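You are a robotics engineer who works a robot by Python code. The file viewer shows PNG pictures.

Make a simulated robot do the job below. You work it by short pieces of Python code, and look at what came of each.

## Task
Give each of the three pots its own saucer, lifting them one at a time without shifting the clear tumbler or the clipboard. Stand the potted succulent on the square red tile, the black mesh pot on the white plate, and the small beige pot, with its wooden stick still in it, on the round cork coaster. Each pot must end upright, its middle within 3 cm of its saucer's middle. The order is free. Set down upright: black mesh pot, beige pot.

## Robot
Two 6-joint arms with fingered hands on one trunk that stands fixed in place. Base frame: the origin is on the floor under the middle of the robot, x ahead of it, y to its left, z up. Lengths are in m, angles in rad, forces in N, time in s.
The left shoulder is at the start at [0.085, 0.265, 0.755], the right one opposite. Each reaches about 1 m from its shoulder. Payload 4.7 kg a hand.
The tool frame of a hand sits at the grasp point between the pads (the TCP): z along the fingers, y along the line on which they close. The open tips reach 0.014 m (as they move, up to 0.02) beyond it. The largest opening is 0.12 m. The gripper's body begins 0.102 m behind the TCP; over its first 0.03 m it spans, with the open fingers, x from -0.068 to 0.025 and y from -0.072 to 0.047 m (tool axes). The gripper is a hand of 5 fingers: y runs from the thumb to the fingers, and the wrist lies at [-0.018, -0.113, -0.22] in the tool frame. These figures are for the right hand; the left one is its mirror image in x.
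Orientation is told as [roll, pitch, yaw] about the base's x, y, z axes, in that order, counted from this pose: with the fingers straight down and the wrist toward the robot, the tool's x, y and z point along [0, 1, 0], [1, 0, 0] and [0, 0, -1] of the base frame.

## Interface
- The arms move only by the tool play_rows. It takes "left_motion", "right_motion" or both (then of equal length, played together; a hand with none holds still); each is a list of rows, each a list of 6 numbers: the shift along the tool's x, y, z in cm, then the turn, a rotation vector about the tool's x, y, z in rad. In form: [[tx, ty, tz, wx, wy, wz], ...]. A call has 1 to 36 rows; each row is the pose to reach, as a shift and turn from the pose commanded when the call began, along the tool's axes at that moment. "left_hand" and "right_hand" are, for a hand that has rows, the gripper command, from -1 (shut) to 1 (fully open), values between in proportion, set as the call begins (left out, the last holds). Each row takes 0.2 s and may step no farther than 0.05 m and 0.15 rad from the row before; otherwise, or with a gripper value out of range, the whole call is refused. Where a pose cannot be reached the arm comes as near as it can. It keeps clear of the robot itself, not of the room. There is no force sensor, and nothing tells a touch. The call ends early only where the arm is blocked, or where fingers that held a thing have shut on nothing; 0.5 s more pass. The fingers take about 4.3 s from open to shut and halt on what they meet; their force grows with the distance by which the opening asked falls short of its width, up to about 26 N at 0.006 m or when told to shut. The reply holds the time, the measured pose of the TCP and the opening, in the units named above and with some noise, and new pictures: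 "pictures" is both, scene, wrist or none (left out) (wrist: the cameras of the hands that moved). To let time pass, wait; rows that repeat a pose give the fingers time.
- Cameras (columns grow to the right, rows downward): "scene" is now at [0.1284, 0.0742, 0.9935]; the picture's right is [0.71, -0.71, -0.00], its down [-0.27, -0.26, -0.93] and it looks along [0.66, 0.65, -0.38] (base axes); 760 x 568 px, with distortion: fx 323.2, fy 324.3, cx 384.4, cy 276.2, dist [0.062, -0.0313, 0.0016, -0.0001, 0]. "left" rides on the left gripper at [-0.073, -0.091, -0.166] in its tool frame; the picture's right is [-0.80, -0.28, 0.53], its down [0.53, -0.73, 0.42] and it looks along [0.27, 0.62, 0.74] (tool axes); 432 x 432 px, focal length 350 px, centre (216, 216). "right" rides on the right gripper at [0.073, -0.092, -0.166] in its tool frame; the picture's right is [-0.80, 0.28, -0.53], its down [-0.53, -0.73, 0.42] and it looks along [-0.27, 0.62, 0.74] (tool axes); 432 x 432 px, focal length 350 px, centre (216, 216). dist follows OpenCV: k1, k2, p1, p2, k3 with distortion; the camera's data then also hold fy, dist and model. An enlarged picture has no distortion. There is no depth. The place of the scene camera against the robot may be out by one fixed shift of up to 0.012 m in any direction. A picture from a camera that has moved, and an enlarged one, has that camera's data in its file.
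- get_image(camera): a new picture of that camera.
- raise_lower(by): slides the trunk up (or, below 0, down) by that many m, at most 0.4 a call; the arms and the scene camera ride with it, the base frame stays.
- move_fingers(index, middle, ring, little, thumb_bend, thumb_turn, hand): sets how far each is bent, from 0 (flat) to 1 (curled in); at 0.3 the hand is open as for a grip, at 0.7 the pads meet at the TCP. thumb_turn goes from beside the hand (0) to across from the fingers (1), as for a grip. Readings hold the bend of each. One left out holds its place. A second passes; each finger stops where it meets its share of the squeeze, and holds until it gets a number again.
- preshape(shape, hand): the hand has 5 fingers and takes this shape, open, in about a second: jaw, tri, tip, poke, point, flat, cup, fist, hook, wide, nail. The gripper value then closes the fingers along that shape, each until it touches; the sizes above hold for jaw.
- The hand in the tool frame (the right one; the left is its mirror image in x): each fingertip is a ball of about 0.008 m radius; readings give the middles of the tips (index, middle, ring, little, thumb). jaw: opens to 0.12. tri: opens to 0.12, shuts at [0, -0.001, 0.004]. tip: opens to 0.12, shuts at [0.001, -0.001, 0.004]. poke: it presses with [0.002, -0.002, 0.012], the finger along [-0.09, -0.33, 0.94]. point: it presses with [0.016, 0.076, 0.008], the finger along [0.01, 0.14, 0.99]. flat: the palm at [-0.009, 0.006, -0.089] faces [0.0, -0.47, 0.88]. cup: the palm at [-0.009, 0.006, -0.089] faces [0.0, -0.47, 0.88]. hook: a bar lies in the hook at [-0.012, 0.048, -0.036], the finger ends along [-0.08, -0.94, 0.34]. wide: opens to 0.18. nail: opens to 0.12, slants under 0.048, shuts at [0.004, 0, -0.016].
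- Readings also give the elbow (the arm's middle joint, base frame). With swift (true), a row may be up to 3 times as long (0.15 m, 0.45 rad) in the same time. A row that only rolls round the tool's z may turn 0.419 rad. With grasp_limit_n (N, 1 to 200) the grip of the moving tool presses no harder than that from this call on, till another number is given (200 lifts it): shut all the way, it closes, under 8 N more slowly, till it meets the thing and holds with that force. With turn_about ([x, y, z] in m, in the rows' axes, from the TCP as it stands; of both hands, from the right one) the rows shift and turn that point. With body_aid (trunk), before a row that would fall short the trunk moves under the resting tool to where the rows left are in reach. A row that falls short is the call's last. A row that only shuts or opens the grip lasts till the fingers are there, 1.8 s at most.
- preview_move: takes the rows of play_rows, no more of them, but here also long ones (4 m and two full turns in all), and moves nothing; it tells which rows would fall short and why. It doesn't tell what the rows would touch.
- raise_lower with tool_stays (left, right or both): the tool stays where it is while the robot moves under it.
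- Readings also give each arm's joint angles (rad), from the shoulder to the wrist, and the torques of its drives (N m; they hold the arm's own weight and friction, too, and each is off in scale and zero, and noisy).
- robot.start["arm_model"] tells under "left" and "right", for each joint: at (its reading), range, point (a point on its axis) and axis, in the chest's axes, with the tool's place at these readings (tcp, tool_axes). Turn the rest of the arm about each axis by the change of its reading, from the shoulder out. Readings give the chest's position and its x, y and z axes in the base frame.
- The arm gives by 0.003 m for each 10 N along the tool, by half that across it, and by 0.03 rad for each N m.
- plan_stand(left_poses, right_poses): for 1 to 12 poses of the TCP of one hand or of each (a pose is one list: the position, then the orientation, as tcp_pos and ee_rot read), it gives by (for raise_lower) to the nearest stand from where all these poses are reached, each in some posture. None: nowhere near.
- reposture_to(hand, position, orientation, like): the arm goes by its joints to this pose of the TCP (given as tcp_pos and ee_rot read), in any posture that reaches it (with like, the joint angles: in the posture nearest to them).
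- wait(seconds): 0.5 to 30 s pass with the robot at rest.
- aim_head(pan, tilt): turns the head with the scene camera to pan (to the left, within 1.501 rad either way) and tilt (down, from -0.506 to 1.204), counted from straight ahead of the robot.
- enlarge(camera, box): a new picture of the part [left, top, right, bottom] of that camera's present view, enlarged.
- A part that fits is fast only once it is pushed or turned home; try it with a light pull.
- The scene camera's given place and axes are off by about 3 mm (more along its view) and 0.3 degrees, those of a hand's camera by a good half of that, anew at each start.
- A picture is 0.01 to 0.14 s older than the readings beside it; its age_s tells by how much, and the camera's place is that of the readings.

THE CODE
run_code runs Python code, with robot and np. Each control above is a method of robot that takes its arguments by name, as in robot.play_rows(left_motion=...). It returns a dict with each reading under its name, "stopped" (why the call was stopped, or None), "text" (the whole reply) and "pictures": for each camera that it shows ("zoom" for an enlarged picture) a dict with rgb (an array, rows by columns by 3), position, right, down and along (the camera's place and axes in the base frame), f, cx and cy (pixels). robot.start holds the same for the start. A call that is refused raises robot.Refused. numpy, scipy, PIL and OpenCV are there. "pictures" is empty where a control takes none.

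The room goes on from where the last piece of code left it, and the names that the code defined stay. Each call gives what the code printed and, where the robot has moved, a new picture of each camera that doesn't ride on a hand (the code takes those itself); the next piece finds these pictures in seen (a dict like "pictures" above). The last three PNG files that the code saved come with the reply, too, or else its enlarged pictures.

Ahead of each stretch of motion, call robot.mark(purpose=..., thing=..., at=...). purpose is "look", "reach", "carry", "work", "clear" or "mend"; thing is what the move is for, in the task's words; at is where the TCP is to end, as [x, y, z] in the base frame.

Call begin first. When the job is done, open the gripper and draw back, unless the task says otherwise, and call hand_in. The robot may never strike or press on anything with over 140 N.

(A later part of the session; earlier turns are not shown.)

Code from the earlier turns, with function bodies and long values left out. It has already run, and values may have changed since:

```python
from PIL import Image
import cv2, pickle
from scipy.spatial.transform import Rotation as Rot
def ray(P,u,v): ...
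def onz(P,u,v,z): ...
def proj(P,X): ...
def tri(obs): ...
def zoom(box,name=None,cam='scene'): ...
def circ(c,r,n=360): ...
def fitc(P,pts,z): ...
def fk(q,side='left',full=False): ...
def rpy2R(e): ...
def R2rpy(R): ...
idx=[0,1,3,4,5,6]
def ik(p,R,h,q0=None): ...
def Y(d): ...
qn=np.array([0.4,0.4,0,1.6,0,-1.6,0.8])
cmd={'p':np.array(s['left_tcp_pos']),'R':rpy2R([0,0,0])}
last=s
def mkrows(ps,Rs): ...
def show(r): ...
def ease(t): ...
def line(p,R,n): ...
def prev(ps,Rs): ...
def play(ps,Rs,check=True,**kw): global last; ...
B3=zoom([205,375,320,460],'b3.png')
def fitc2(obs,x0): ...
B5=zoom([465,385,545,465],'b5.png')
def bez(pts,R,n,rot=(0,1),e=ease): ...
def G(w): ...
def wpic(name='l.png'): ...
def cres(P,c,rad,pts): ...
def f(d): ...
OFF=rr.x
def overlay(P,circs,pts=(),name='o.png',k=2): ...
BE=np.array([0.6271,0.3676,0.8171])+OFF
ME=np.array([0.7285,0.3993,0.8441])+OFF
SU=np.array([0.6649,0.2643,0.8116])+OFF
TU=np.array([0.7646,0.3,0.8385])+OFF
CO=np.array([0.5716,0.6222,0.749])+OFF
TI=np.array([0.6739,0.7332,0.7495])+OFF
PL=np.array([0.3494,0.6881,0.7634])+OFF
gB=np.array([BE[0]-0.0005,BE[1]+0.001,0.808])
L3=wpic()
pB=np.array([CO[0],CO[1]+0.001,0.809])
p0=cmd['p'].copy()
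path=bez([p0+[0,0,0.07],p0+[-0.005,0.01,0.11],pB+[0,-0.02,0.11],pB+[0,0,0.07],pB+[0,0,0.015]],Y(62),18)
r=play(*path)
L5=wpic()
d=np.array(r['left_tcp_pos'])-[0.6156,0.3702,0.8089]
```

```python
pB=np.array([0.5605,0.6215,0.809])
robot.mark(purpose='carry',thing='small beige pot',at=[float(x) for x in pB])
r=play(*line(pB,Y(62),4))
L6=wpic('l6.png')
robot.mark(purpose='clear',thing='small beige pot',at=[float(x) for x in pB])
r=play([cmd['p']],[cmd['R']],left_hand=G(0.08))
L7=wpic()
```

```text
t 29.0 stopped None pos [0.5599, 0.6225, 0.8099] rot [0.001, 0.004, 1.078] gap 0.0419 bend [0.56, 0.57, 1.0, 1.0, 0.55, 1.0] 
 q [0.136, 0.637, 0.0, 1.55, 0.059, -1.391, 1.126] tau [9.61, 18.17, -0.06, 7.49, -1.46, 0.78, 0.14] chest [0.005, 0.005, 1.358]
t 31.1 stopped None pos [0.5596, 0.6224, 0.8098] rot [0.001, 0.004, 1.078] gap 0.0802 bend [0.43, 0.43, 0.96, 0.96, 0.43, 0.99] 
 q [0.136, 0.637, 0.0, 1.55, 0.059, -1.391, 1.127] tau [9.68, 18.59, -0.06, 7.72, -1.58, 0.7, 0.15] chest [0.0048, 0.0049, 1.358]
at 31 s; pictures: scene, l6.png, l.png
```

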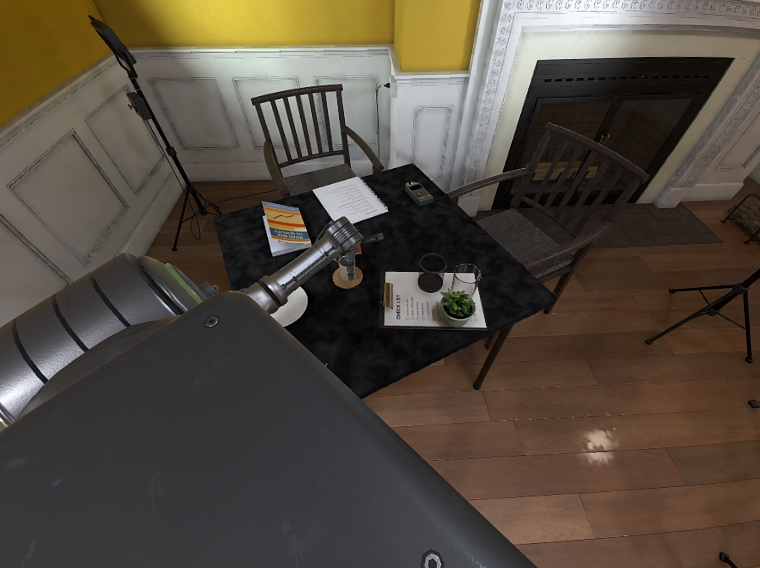

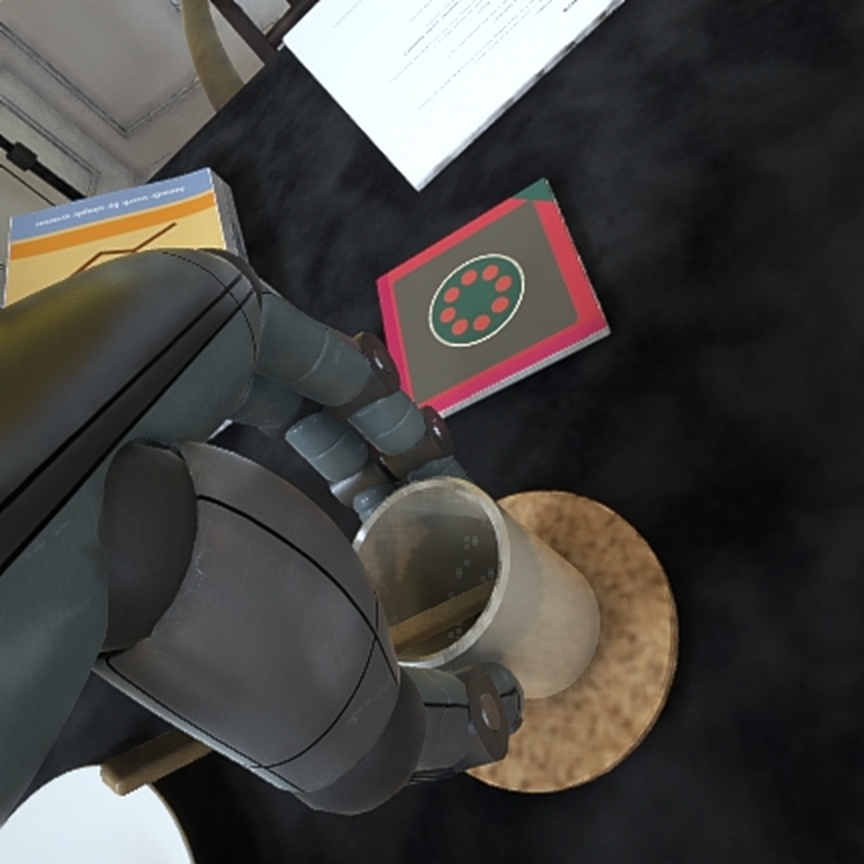

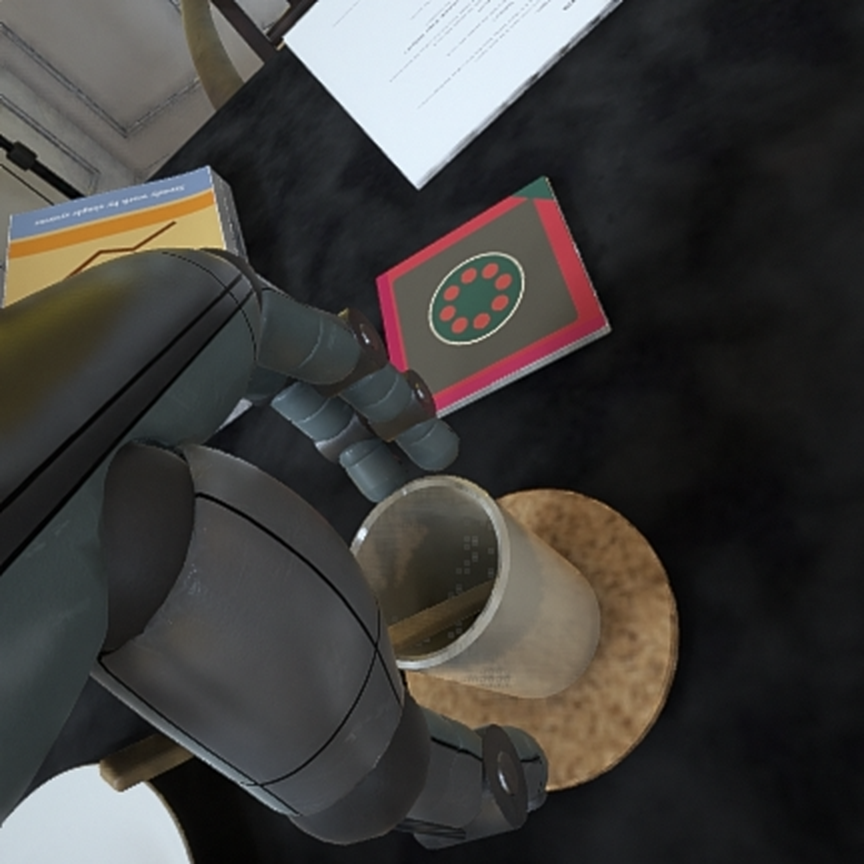

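```python
def via(pts,R,n,rad=0.05,rot=(0,1),e=ease):
    # polyline with rounded corners
    P=[cmd['p']]+[np.array(p,float) for p in pts];C=[P[0]]
    rads=rad if np.ndim(rad) else [rad]*(len(P)-2)
    for i in range(1,len(P)-1):
        a=P[i-1]-P[i];b=P[i+1]-P[i];la=np.linalg.norm(a);lb=np.linalg.norm(b)
        ra,rb=rads[i-1] if np.ndim(rads[i-1]) else (rads[i-1],rads[i-1])
        A=P[i]+a/la*min(ra,la);B=P[i]+b/lb*min(rb,lb)
        for t in np.linspace(0,1,40): C.append((1-t)**2*A+2*t*(1-t)*P[i]+t*t*B)
    C.append(P[-1]);C=np.array(C);L=np.r_[0,np.cumsum(np.linalg.norm(np.diff(C,axis=0),axis=1))];L/=L[-1]
    rv=Rot.from_matrix(cmd['R'].T@R).as_rotvec();ps=[];Rs=[]
    for i in range(n):
        u=e((i+1)/n);ps.append(np.array([np.interp(u,L,C[:,k]) for k in range(3)]))
        w=np.clip((u-rot[0])/(rot[1]-rot[0]),0,1)
        Rs.append(cmd['R']@Rot.from_rotvec(rv*w).as_matrix())
    return ps,Rs
gM=np.array([0.7175,0.3994,0.835])
p0=cmd['p'].copy()
path=via([[p0[0],p0[1],0.925],[gM[0],gM[1],0.925],[gM[0],gM[1],0.875]],Y(30),16,rad=[(0.06,0.08),(0.09,0.045)],rot=(0.3,0.9))
print(np.array(path[0]).round(3))
robot.mark(purpose='reach',thing='black mesh pot',at=[float(x) for x in gM])
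r=play(*path,left_hand=G(0.114))
L8=wpic()
overlay(L8,[(ME,.0411),(ME-[0,0,0.096],.0414),(TU,.04)])
E1=zoom([310,230,390,300],'e1.png')
```

```text
[[0.56  0.622 0.813]
 [0.56  0.622 0.826]
 [0.56  0.622 0.845]
 [0.561 0.621 0.87 ]
 [0.565 0.615 0.898]
 [0.58  0.594 0.918]
 [0.6   0.566 0.925]
 [0.621 0.536 0.925]
 [0.642 0.507 0.925]
 [0.662 0.478 0.925]
 [0.681 0.451 0.924]
 [0.698 0.427 0.918]
 [0.71  0.41  0.907]
 [0.717 0.401 0.892]
 [0.718 0.399 0.879]
 [0.718 0.399 0.875]]
t 34.7 stopped None pos [0.7174, 0.4005, 0.8769] rot [0.0, 0.001, 0.522] gap 0.113 bend [0.31, 0.32, 0.95, 0.96, 0.33, 0.98] 
 q [0.443, 0.321, 0.0, 1.52, -0.03, -1.414, 0.6] tau [15.57, 9.76, -0.25, 8.88, -0.92, 1.35, 0.06] chest [0.0066, 0.0033, 1.359]
at 35 s; pictures: scene, l.png, o.png, e1.png
```

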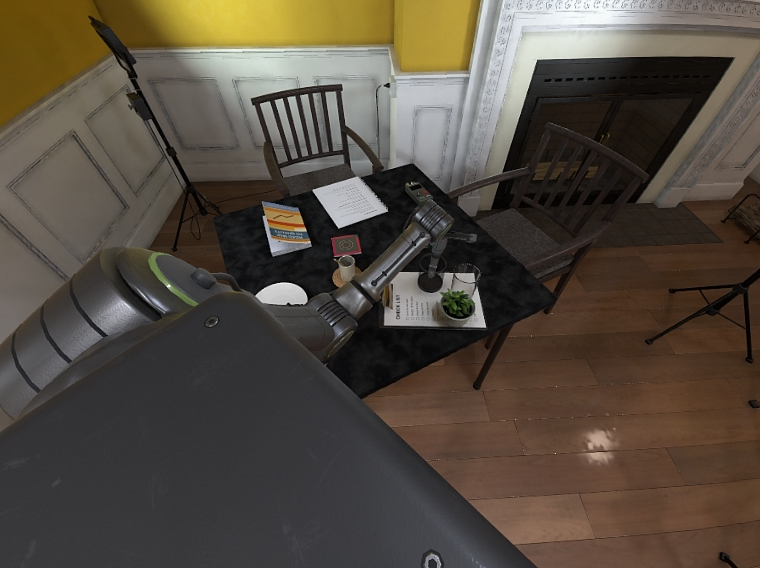

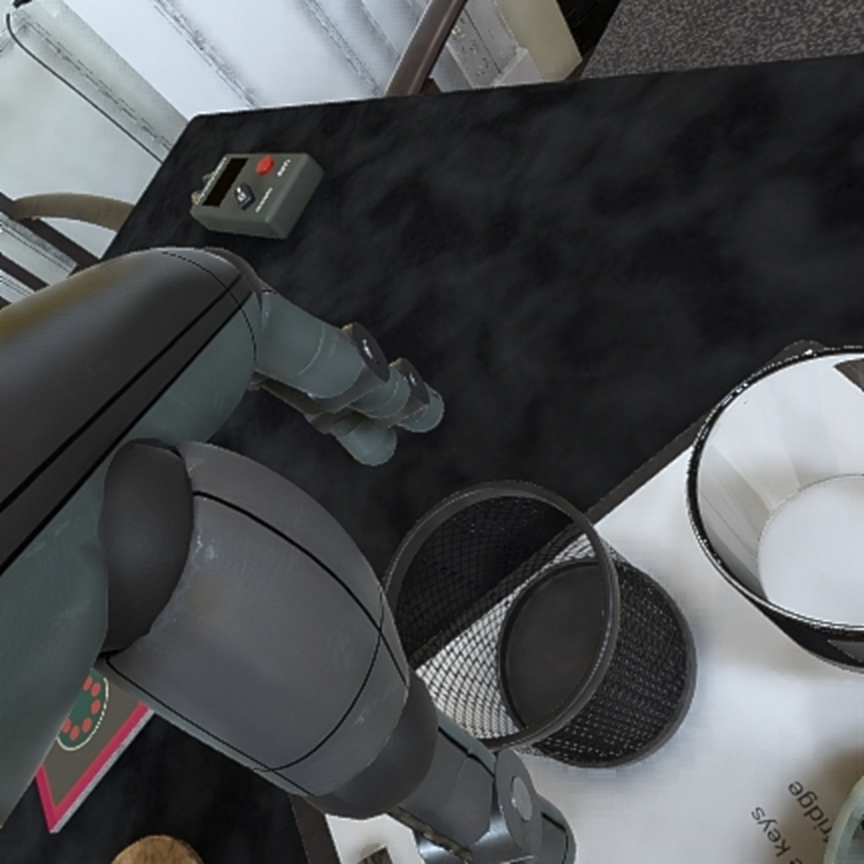

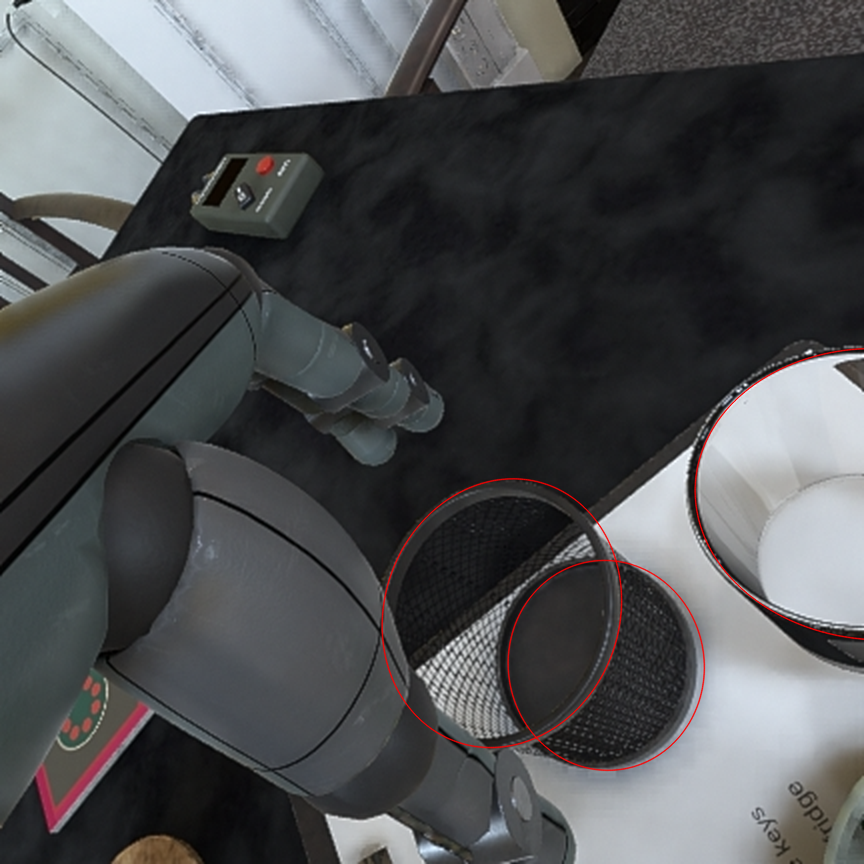

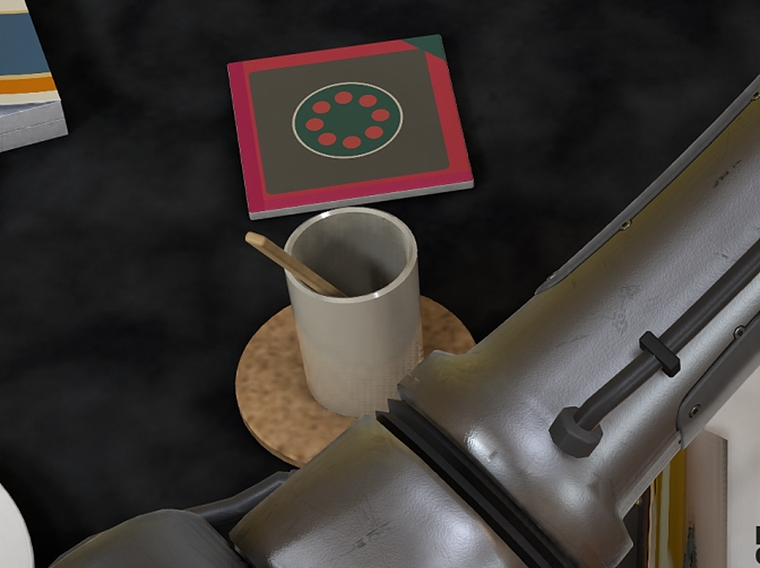

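```python
gM=np.array([0.717,0.399,0.834])
robot.mark(purpose='reach',thing='black mesh pot',at=[float(x) for x in gM])
r=play(*line(gM,Y(30),4))
r=play([cmd['p']],[cmd['R']],left_hand=-1,grasp_limit_n=12)
print(r['left_fingertips']);gMr=np.array(r['left_tcp_pos'])
L9=wpic()
g=cv2.GaussianBlur(B3['rgb'].astype(float).mean(2),(0,0),1.5)
Image.fromarray(np.clip((g-170)*12,0,255).astype(np.uint8)).save('p.png')
```

```text
t 36.0 stopped None pos [0.7151, 0.3979, 0.836] rot [-0.002, 0.001, 0.522] gap 0.113 bend [0.31, 0.32, 0.95, 0.96, 0.33, 0.98] 
 q [0.421, 0.293, 0.0, 1.442, -0.059, -1.311, 0.609] tau [15.19, 9.39, -0.77, 9.59, -1.01, 1.4, 0.17] chest [0.0065, 0.0032, 1.359]
t 38.4 stopped None pos [0.715, 0.3979, 0.8357] rot [-0.002, 0.001, 0.522] gap 0.0718 bend [0.45, 0.46, 0.99, 1.0, 0.47, 1.0] 
 q [0.421, 0.293, 0.0, 1.442, -0.059, -1.311, 0.609] tau [15.71, 10.05, 0.12, 9.77, -0.82, 1.1, 0.12] chest [0.0066, 0.0032, 1.359]
[[-0.0104, 0.0449, 0.0049], [0.0107, 0.0447, 0.0045], [0.0296, -0.0091, -0.0734], [0.0436, -0.0091, -0.0783], [-0.0003, -0.0453, 0.004]]
at 38 s; pictures: scene, l.png, p.png
```

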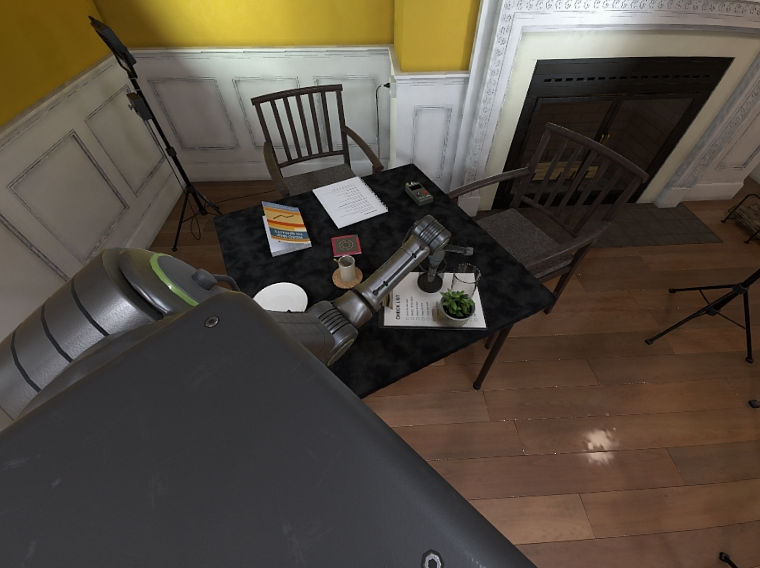

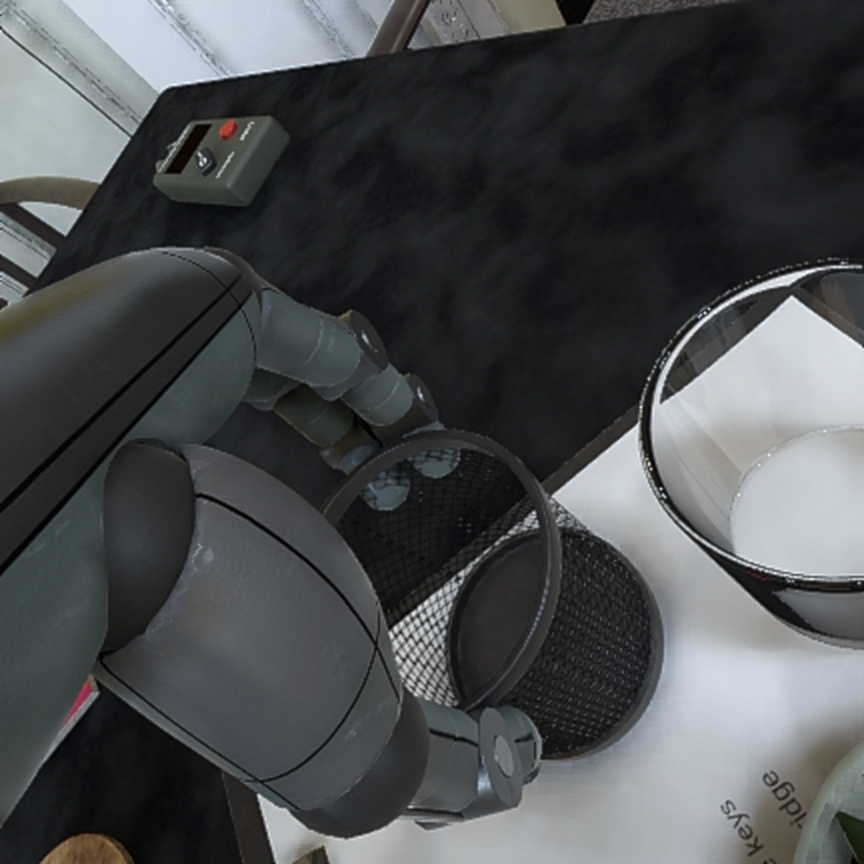

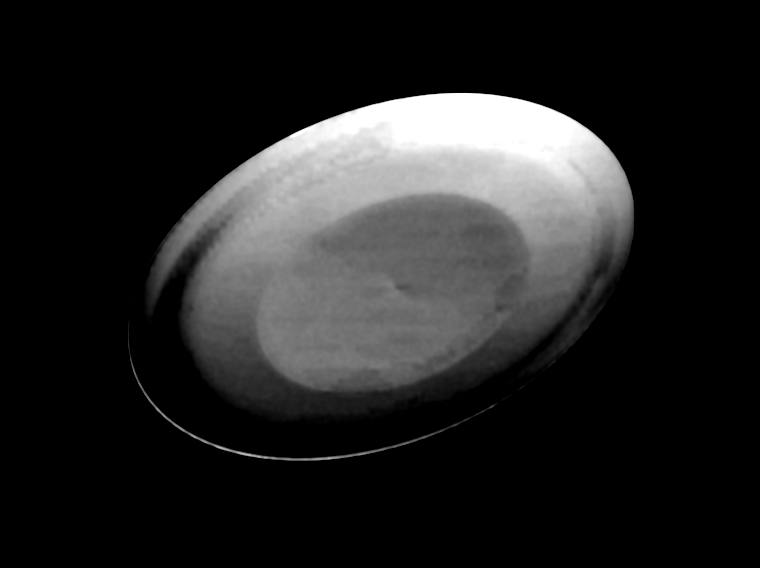

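```python
for z in (0.745,0.747,0.749,0.751,0.753): print(z,onz(B3,397,288,z),fitc(B3,[(257,325),(529,262),(435,193),(345,392),(320,233),(470,350)],z))
pM=np.array([PL[0],PL[1]-0.001,0.834])
p0=cmd['p'].copy()
path=via([[p0[0]-0.003,p0[1]+0.003,0.92],[0.42,0.44,0.92],[pM[0],pM[1],0.90],[pM[0],pM[1],0.85]],Y(60),24,rad=[(0.06,0.07),(0.17,0.15),(0.06,0.045)],rot=(0.15,0.9))
PP=np.array(path[0]);print(np.c_[PP,np.linalg.norm(PP[:,:2]-[0.505,0.605],axis=1)].round(3))
print(prev(*path)['text'])
q=qn
for p,R in list(zip(*path))[::3]+[(path[0][-1],path[1][-1])]:
    q,e,pts=ik(p,R,0.61,q);print(q[idx].round(2),round(e,4),pts[3].round(2))
```

```text
0.745 [0.3514 0.693  0.745 ] (array([0.3512, 0.6937, 0.0454]), np.float64(0.0007428179368414306))
0.747 [0.3506 0.691  0.747 ] (array([0.3504, 0.6916, 0.0453]), np.float64(0.0007403348414602579))
0.749 [0.3499 0.6889 0.749 ] (array([0.3497, 0.6896, 0.0451]), np.float64(0.0007378517459817532))
0.751 [0.3491 0.6868 0.751 ] (array([0.349 , 0.6875, 0.045 ]), np.float64(0.0007353686506035781))
0.753 [0.3484 0.6848 0.753 ] (array([0.3482, 0.6854, 0.0448]), np.float64(0.0007328855552788463))
[[0.717 0.399 0.837 0.295]
 [0.717 0.399 0.846 0.295]
 [0.716 0.4   0.861 0.294]
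 [0.713 0.401 0.88  0.292]
 [0.702 0.403 0.9   0.282]
 [0.68  0.406 0.915 0.265]
 [0.65  0.41  0.92  0.243]
 [0.617 0.415 0.92  0.221]
 [0.582 0.419 0.92  0.201]
 [0.545 0.426 0.92  0.183]
 [0.509 0.438 0.919 0.167]
 [0.474 0.454 0.918 0.154]
 [0.442 0.476 0.917 0.143]
 [0.416 0.503 0.915 0.135]
 [0.395 0.534 0.912 0.131]
 [0.379 0.566 0.91  0.132]
 [0.368 0.597 0.907 0.137]
 [0.359 0.626 0.905 0.148]
 [0.35  0.652 0.901 0.162]
 [0.344 0.672 0.891 0.175]
 [0.34  0.683 0.876 0.183]
 [0.339 0.687 0.862 0.185]
 [0.338 0.687 0.853 0.186]
 [0.338 0.687 0.85  0.186]]
every row is in reach
left fingertips at the last pose, as now bent (base frame): [[0.369, 0.721, 0.846], [0.352, 0.731, 0.846], [0.308, 0.694, 0.924], [0.296, 0.701, 0.931], [0.315, 0.648, 0.847]]
[ 0.43  0.3   1.41 -0.06 -1.29  0.61] 0.0 [0.29 0.37 1.  ]
[ 0.45  0.33  1.51 -0.03 -1.41  0.6 ] 0.0 [0.29 0.39 1.01]
[ 0.35  0.38  1.79  0.   -1.61  0.64] 0.0 [0.25 0.41 1.  ]
[ 0.15  0.41  2.08 -0.02 -1.75  0.76] 0.0 [0.17 0.43 0.98]
[-0.08  0.58  2.27  0.07 -1.77  0.99] 0.0 [0.07 0.5  1.  ]
[-0.29  0.9   2.25  0.25 -1.57  1.32] 0.0 [-0.01  0.6   1.1 ]
[-0.43  1.12  2.1   0.36 -1.34  1.52] 0.0 [-0.03  0.65  1.19]
[-0.46  1.08  1.96  0.33 -1.2   1.47] 0.0 [-0.04  0.64  1.18]
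[-0.45  1.04  1.94  0.31 -1.19  1.44] 0.0 [-0.05  0.63  1.16]
at 38 s; pictures: scene
```

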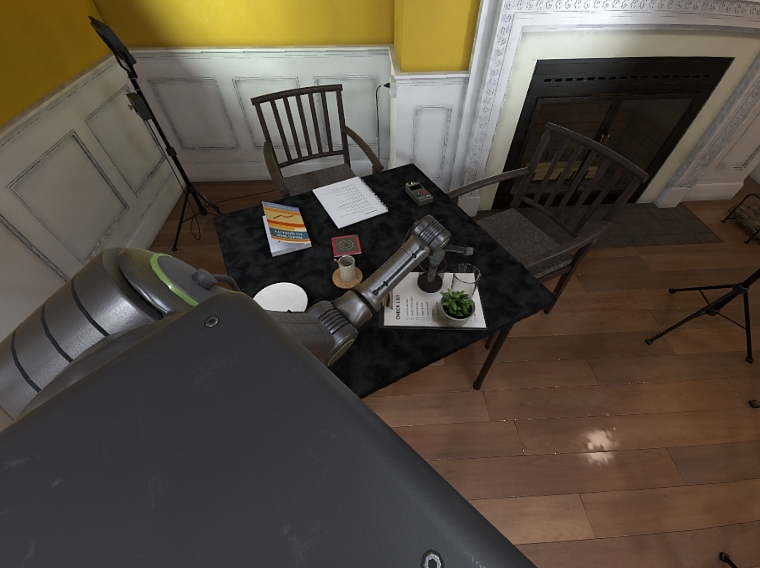

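```python
path=via([[p0[0]-0.003,p0[1]+0.003,0.92],[0.42,0.44,0.92],[pM[0],pM[1],0.90],[pM[0],pM[1],0.853]],Y(66),24,rad=[(0.06,0.07),(0.17,0.15),(0.06,0.042)],rot=(0.15,0.9))
robot.mark(purpose='carry',thing='black mesh pot',at=[float(pM[0]),float(pM[1]),0.837])
r=play(*path)
L10=wpic()
T=np.array(r['left_tcp_pos'])
overlay(L10,[(T+[0,0,0.0145],.0411),(T-[0,0,0.0815],.0414),(PL,.085),(PL-[0,0,0.0135],.045)])
E2=zoom([370,245,500,335],'e2.png')
```

```text
t 43.7 stopped None pos [0.3386, 0.6872, 0.8542] rot [-0.002, 0.007, 1.149] gap 0.0719 bend [0.45, 0.46, 1.0, 1.0, 0.47, 1.0] 
 q [-0.433, 1.045, 0.0, 1.965, 0.307, -1.283, 1.531] tau [1.66, 21.29, -0.43, 5.13, -1.94, 0.07, 0.09] chest [0.0039, 0.0045, 1.3588]
at 44 s; pictures: scene, l.png, o.png, e2.png
```

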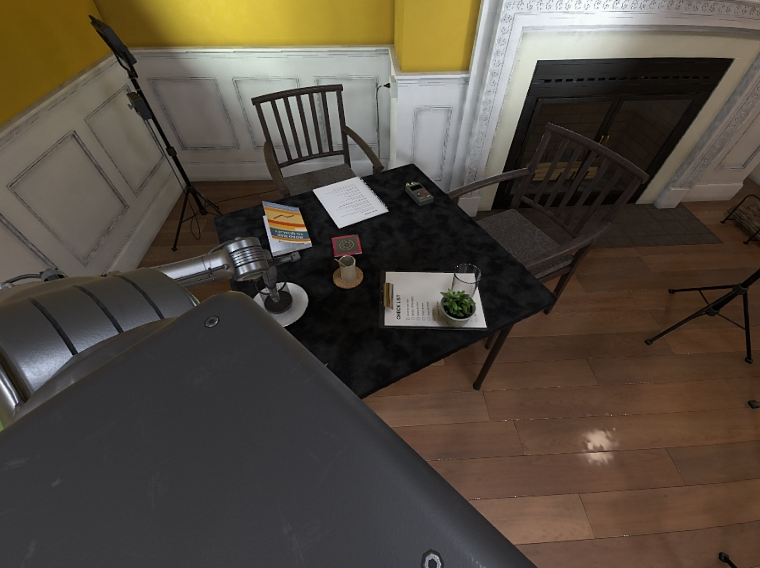

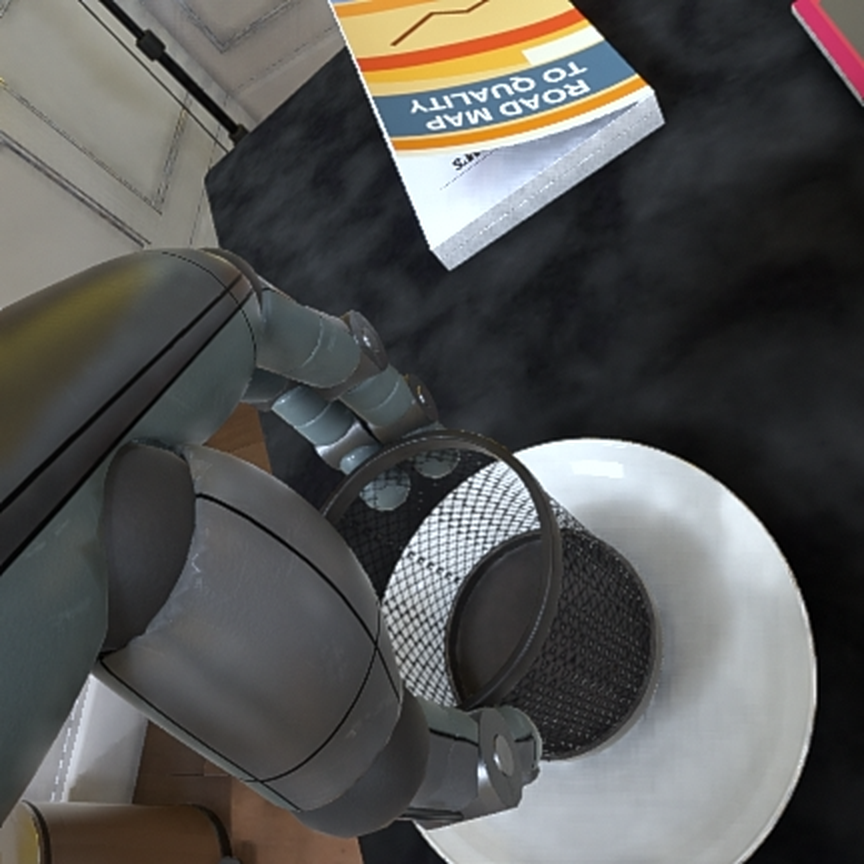

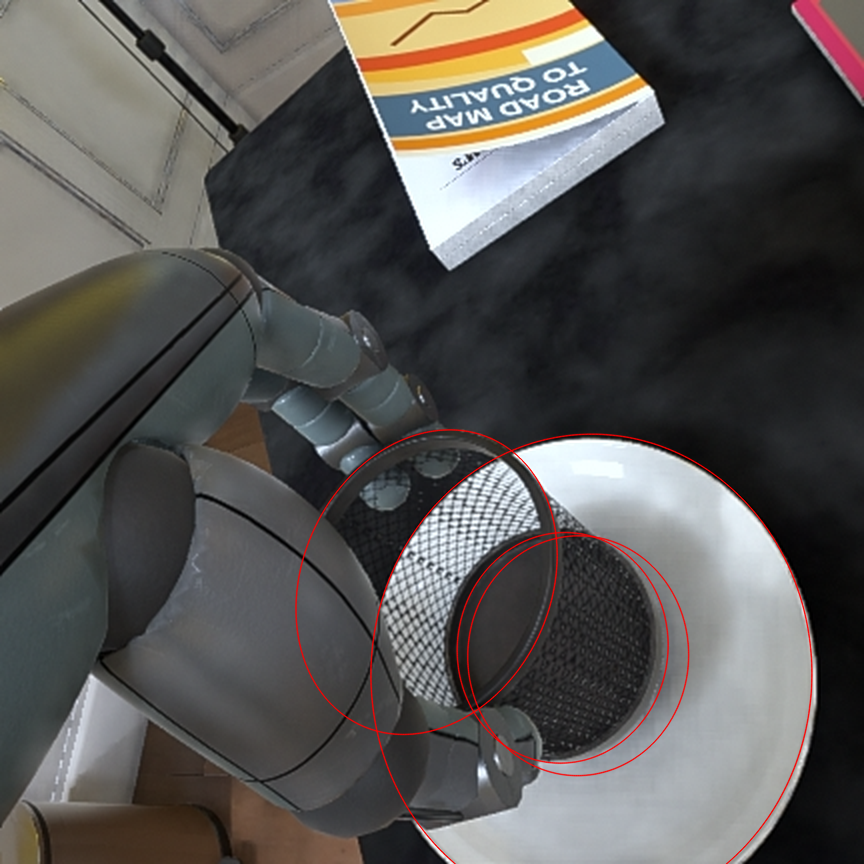

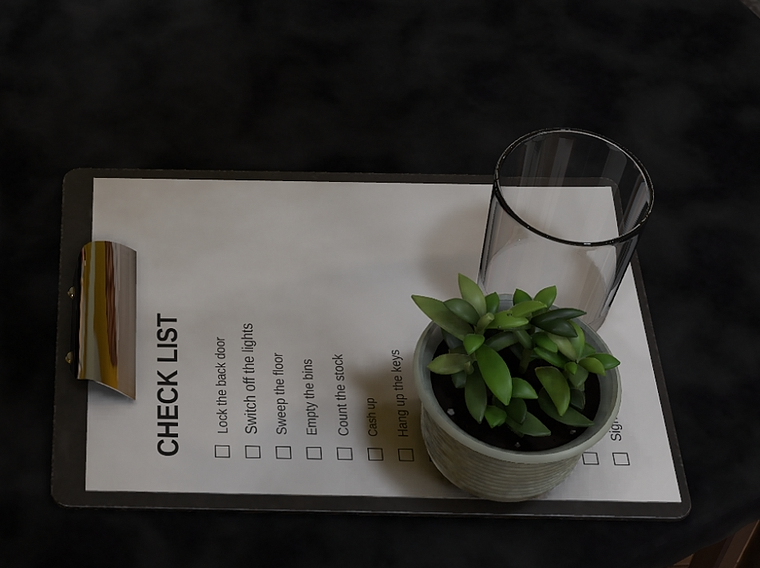

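```python
pM=np.array([cmd['p'][0]+0.003,cmd['p'][1]-0.0025,0.8365])
robot.mark(purpose='carry',thing='black mesh pot',at=[float(x) for x in pM])
r=play(*line(pM,Y(66),4))
L11=wpic('l6.png')
robot.mark(purpose='clear',thing='black mesh pot',at=[float(x) for x in pM])
r=play([cmd['p']],[cmd['R']],left_hand=G(0.108))
L12=wpic()
E3=zoom([430,275,490,332],'e3.png')
```

```text
t 45.0 stopped None pos [0.3414, 0.6844, 0.8384] rot [-0.003, 0.004, 1.148] gap 0.0721 bend [0.45, 0.46, 1.0, 1.0, 0.47, 1.0] 
 q [-0.412, 0.991, 0.0, 1.936, 0.271, -1.278, 1.496] tau [1.67, 20.75, -0.58, 4.89, -1.81, 0.31, 0.0] chest [0.0038, 0.0044, 1.3588]
t 47.0 stopped None pos [0.3415, 0.6845, 0.8381] rot [-0.003, 0.004, 1.148] gap 0.1095 bend [0.33, 0.34, 0.95, 0.96, 0.34, 0.98] 
 q [-0.412, 0.991, 0.0, 1.934, 0.271, -1.278, 1.494] tau [1.27, 21.12, 0.14, 5.15, -1.71, 0.14, 0.06] chest [0.0038, 0.0043, 1.3588]
at 47 s; pictures: scene, l6.png, l.png, e3.png
```

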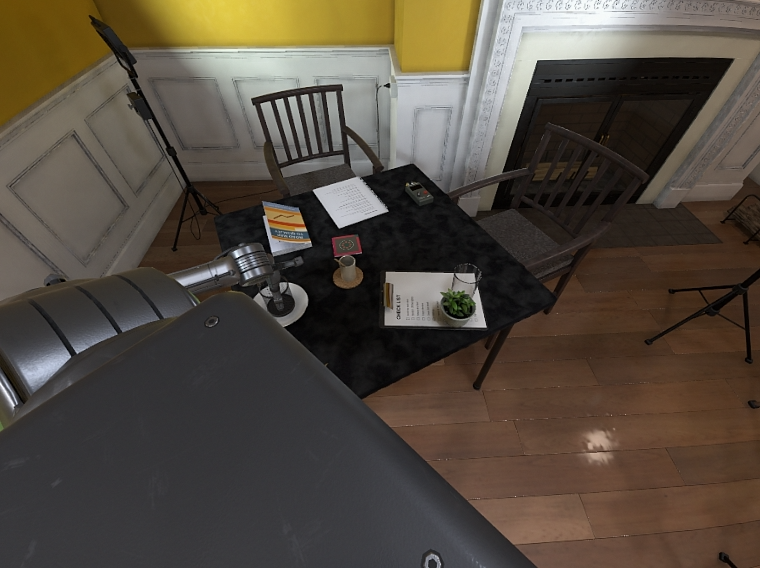

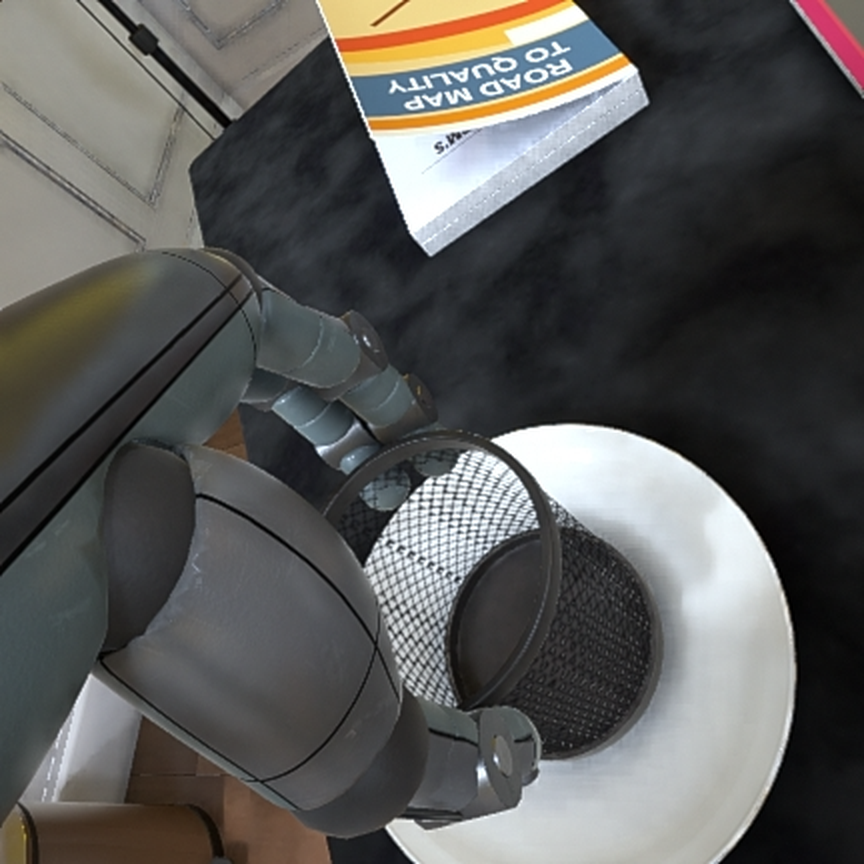

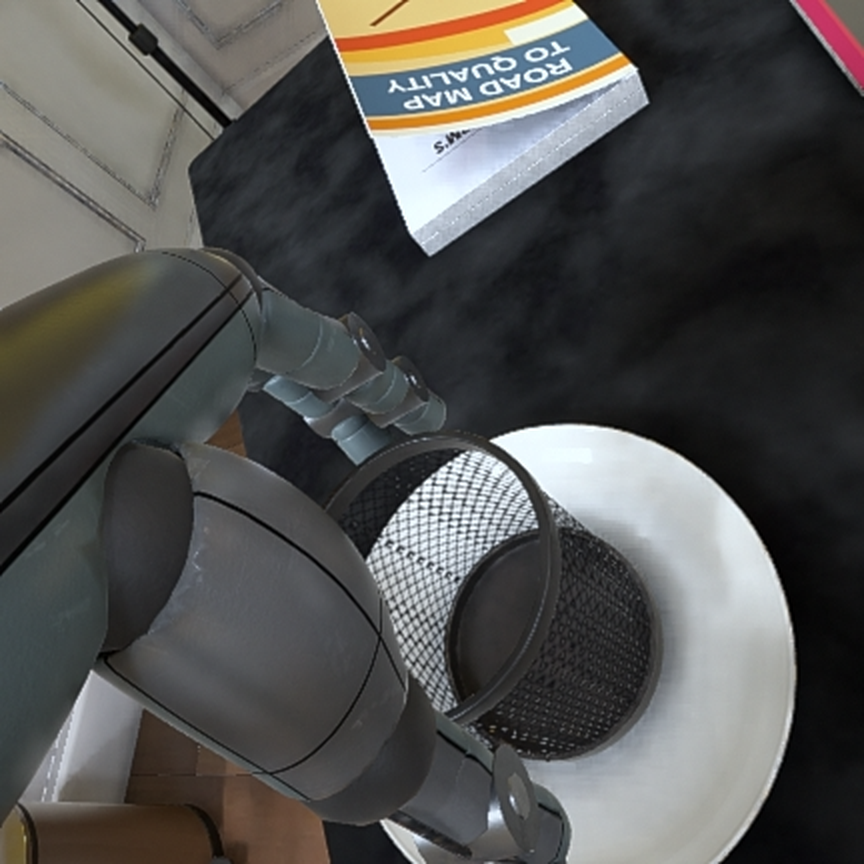

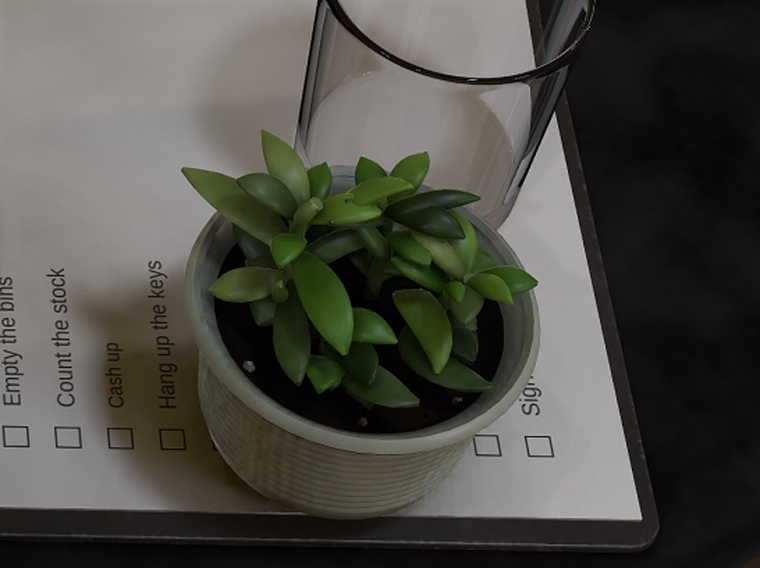

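```python
def sh(P): 
    Q=dict(P);Q['position']=np.array(P['position'])+OFF;return Q
for o in ([(sh(B5),253,82),(L3,671/2,481/2)],[(sh(B5),177,124),(L3,588/2,538/2)]):
    X,e=tri(o);d=X-SU;print(X,e,np.degrees(np.arctan2(d[1],d[0])),np.hypot(*d[:2]))
RS=Y(78)
gS=np.array([SU[0],SU[1],0.801])-RS@[0.005,-0.002,0]
print(gS)
p0=cmd['p'].copy()
path=via([[p0[0],p0[1],0.925],[0.46,0.45,0.93],[gS[0],gS[1],0.925],[gS[0],gS[1],0.90]],RS,20,rad=[(0.045,0.07),(0.12,0.12),(0.08,0.025)],rot=(0.15,0.9))
print(np.array(path[0]).round(3))
robot.mark(purpose='reach',thing='potted succulent',at=[float(x) for x in gS])
r=play(*path,left_hand=1)
r=robot.preshape(shape='jaw',hand='left');print(r['left_fingertips'],r['left_finger_gap'])
L13=wpic()
overlay(L13,[(SU,.05),(TU,.041)])
E4=zoom([240,255,320,330],'e4.png')
```

```text
[0.6618 0.3098 0.8521] [1.6214306170684151e-06, 1.6214306169198453e-06] 80.10525206598815 0.04612061290598902
[0.6455 0.3241 0.838 ] [0.0002489102387225207, 0.0002489102387226321] 98.01622362268496 0.06023446279140556
[0.6592 0.2653 0.801 ]
[[0.341 0.685 0.841]
 [0.341 0.685 0.854]
 [0.341 0.685 0.874]
 [0.343 0.681 0.899]
 [0.354 0.66  0.919]
 [0.37  0.628 0.926]
 [0.388 0.592 0.927]
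 [0.408 0.554 0.928]
 [0.429 0.515 0.928]
 [0.454 0.476 0.929]
 [0.481 0.44  0.929]
 [0.511 0.406 0.929]
 [0.541 0.375 0.928]
 [0.57  0.348 0.927]
 [0.597 0.323 0.927]
 [0.62  0.302 0.925]
 [0.639 0.284 0.921]
 [0.653 0.271 0.914]
 [0.659 0.266 0.904]
 [0.659 0.265 0.9  ]]
Traceback (most recent call last):
  File "code29", line 13, in <module>
    r=play(*path,left_hand=1)
  File "code10", line 7, in play
    if 'every row is in reach' not in t: raise RuntimeError(t)
                                         ^^^^^^^^^^^^^^^^^^^^^
RuntimeError: left hand would fall short: row 10, 11, 12, 13, 14, 15, 16, 17 (row 10: joint 5 at its end (1 is at the shoulder); short by 0.045 m and 0.017 rad; another posture of the arm reaches the last pose; with body_aid the robot looks for a place from which the rows are in reach)
left fingertips at the last pose, as now bent (base frame): [[0.682, 0.325, 0.896], [0.662, 0.328, 0.896], [0.628, 0.264, 0.967], [0.615, 0.266, 0.975], [0.646, 0.204, 0.897]]
at 47 s; pictures: scene
```

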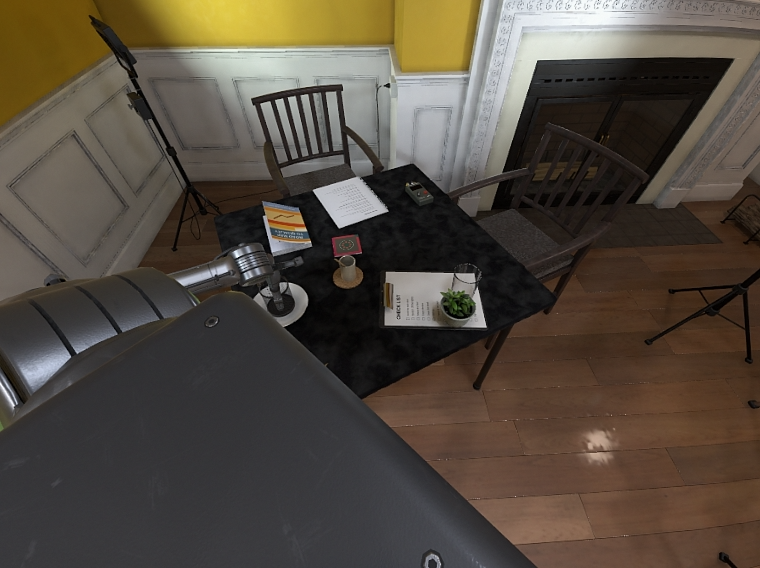

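```python
RS=Y(75)
gS=np.array([SU[0],SU[1],0.801])-RS@[0.005,-0.002,0]
path=via([[p0[0],p0[1],0.9],[0.46,0.46,0.895],[gS[0],gS[1],0.895]],RS,19,rad=[(0.025,0.05),(0.12,0.12)],rot=(0.6,1))
q=np.array(last['left_joint angles'])
for p,R in zip(*path):
    q,e,pts=ik(p,R,0.61,q);f1=p+R@[-0.01,0.075,0];print(p.round(3),q[idx].round(2),round(e,4),np.hypot(f1[0]-0.505,f1[1]-0.605).round(3))
print(prev(*path)['text'])
sv=dict(cmd);cmd['p']=gS;cmd['R']=RS
pS=np.array([0.666,0.732,0.803])
cp=via([[gS[0]-0.008,gS[1],0.905],[0.665,0.55,0.91],[pS[0],pS[1],0.905],[pS[0],pS[1],0.82]],Y(65),24,rad=[(0.05,0.06),(0.1,0.08),(0.07,0.06)],rot=(0.15,0.6))
cmd.update(sv)
for p,R in zip(*cp):
    q,e,pts=ik(p,R,0.61,q);print(p.round(3),q[idx].round(2),round(e,4))
```

```text
[0.341 0.685 0.841] [-0.4   0.99  1.92  0.27 -1.28  1.49] 0.0 0.19
[0.341 0.685 0.854] [-0.41  1.03  1.95  0.3  -1.3   1.51] 0.0 0.19
[0.341 0.685 0.875] [-0.42  1.09  1.99  0.34 -1.31  1.56] 0.0 0.19
[0.349 0.67  0.895] [-0.41  1.11  2.05  0.36 -1.38  1.58] 0.0 0.174
[0.364 0.641 0.899] [-0.34  1.03  2.1   0.32 -1.5   1.54] 0.0 0.143
[0.382 0.608 0.898] [-0.26  0.92  2.14  0.25 -1.62  1.47] 0.0 0.107
[0.401 0.571 0.897] [-0.18  0.79  2.16  0.15 -1.74  1.38] 0.0 0.071
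[0.422 0.533 0.897] [-0.1   0.65  2.18  0.03 -1.84  1.28] 0.0 0.044
[0.447 0.495 0.896] [-0.02  0.5   2.17 -0.11 -1.9   1.17] 0.0 0.049
[0.474 0.458 0.895] [ 0.06  0.37  2.13 -0.25 -1.93  1.08] 0.0 0.083
[0.502 0.422 0.895] [ 0.13  0.25  2.08 -0.37 -1.93  1.02] 0.0 0.123
[0.532 0.39  0.895] [ 0.2   0.15  2.   -0.49 -1.92  1.  ] 0.0 0.162
[0.561 0.361 0.895] [ 0.27  0.08  1.91 -0.57 -1.91  1.02] 0.0 0.199
[0.588 0.335 0.895] [ 0.34  0.02  1.82 -0.63 -1.9   1.05] 0.0 0.234
[0.612 0.312 0.895] [ 0.4  -0.02  1.72 -0.67 -1.89  1.1 ] 0.0 0.264
[0.631 0.292 0.895] [ 0.45 -0.04  1.64 -0.69 -1.88  1.15] 0.0 0.29
[0.646 0.278 0.895] [ 0.49 -0.06  1.57 -0.7  -1.88  1.19] 0.0 0.31
[0.656 0.268 0.895] [ 0.52 -0.07  1.53 -0.7  -1.87  1.22] 0.0 0.322
[0.659 0.265 0.895] [ 0.53 -0.07  1.51 -0.71 -1.87  1.23] 0.0 0.326
every row is in reach
left fingertips at the last pose, as now bent (base frame): [[0.686, 0.323, 0.891], [0.665, 0.328, 0.891], [0.628, 0.265, 0.962], [0.615, 0.268, 0.97], [0.642, 0.204, 0.892]]
[0.659 0.265 0.804] [ 0.48 -0.08  1.31 -0.69 -1.67  1.38] 0.0
[0.658 0.265 0.813] [ 0.48 -0.08  1.34 -0.69 -1.69  1.36] 0.0
[0.657 0.265 0.827] [ 0.48 -0.08  1.38 -0.69 -1.72  1.33] 0.0
[0.656 0.265 0.846] [ 0.49 -0.08  1.43 -0.7  -1.77  1.3 ] 0.0
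[0.654 0.266 0.869] [ 0.5  -0.08  1.48 -0.7  -1.82  1.26] 0.0
[0.653 0.28  0.892] [ 0.51 -0.05  1.54 -0.69 -1.87  1.21] 0.0
[0.653 0.307 0.904] [ 0.5   0.01  1.59 -0.63 -1.89  1.17] 0.0
[0.655 0.34  0.906] [ 0.49  0.08  1.6  -0.56 -1.88  1.15] 0.0
[0.657 0.375 0.907] [ 0.48  0.16  1.61 -0.47 -1.87  1.14] 0.0
[0.658 0.411 0.908] [ 0.47  0.24  1.6  -0.38 -1.84  1.13] 0.0
[0.66  0.449 0.908] [ 0.46  0.32  1.59 -0.29 -1.8   1.12] 0.0
[0.662 0.487 0.909] [ 0.45  0.41  1.56 -0.2  -1.76  1.11] 0.0
[0.663 0.525 0.909] [ 0.44  0.48  1.52 -0.11 -1.7   1.1 ] 0.0
[0.664 0.563 0.909] [ 0.44  0.55  1.47 -0.04 -1.63  1.09] 0.0
[0.665 0.6   0.908] [ 0.44  0.62  1.41  0.02 -1.57  1.08] 0.0
[0.665 0.635 0.908] [ 0.44  0.67  1.34  0.07 -1.5   1.07] 0.0
[0.666 0.667 0.907] [ 0.45  0.71  1.26  0.12 -1.44  1.05] 0.0
[0.666 0.697 0.901] [ 0.46  0.74  1.17  0.15 -1.36  1.02] 0.0
[0.666 0.719 0.886] [ 0.48  0.75  1.07  0.16 -1.28  1.  ] 0.0
[0.666 0.73  0.865] [ 0.49  0.74  0.98  0.15 -1.2   0.99] 0.0
[0.666 0.732 0.846] [ 0.5   0.72  0.92  0.14 -1.14  0.99] 0.0
[0.666 0.732 0.832] [ 0.5   0.71  0.87  0.12 -1.1   0.99] 0.0
[0.666 0.732 0.823] [ 0.51  0.7   0.84  0.11 -1.07  0.99] 0.0
[0.666 0.732 0.82 ] [ 0.51  0.7   0.83  0.11 -1.07  0.99] 0.0
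at 47 s; pictures: scene
```

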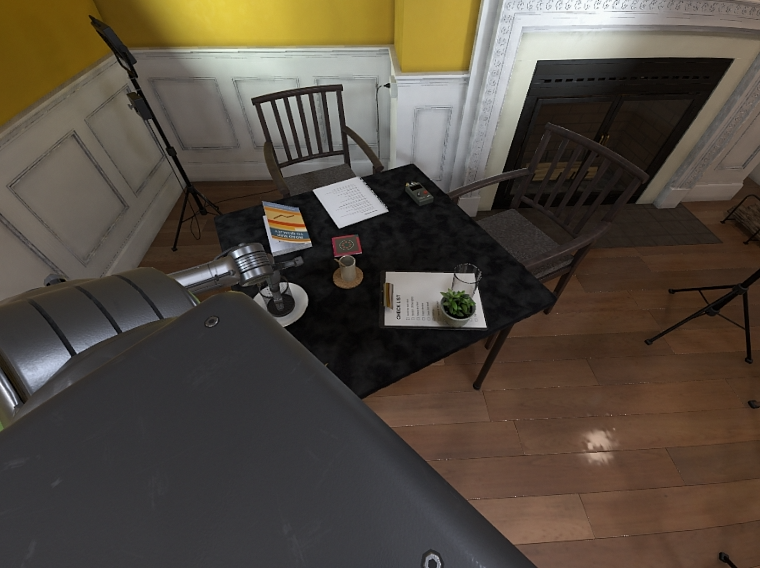

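```python
path=via([[p0[0],p0[1],0.9],[0.445,0.455,0.893],[gS[0],gS[1],0.897]],RS,19,rad=[(0.022,0.05),(0.12,0.12)],rot=(0.65,1))
robot.mark(purpose='reach',thing='potted succulent',at=[float(x) for x in gS])
r=play(*path,left_hand=1)
r=robot.preshape(shape='jaw',hand='left');print(r['left_fingertips'],r['left_finger_gap'])
L13=wpic()
T=np.array(r['left_tcp_pos']);tips=T+np.array(r['left_fingertips'])@rpy2R(r['left_ee_rot']).T
t2=tips.copy();t2[:,2]=SU[2]
overlay(L13,[(SU,.05),(TU,.041)]+[(t,.008) for t in t2])
E4=zoom([240,255,320,330],'e4.png')
```

```text
t 51.2 stopped None pos [0.6601, 0.266, 0.8975] rot [0.002, -0.002, 1.31] gap 0.1159 bend [0.3, 0.3, 0.95, 0.96, 0.33, 0.97] 
 q [0.524, -0.079, 0.0, 1.545, -0.721, -1.887, 1.206] tau [15.3, 0.86, -0.32, 8.81, -1.51, 0.72, 0.13] chest [0.0066, 0.0027, 1.3588]
[[-0.0086, 0.0679, 0.0037], [0.0129, 0.0686, 0.0056], [0.0332, 0.0607, 0.0016], [0.0521, 0.0533, -0.0165], [0.0005, -0.0684, 0.0019]] 0.1159
at 52 s; pictures: scene, l.png, o.png, e4.png
```

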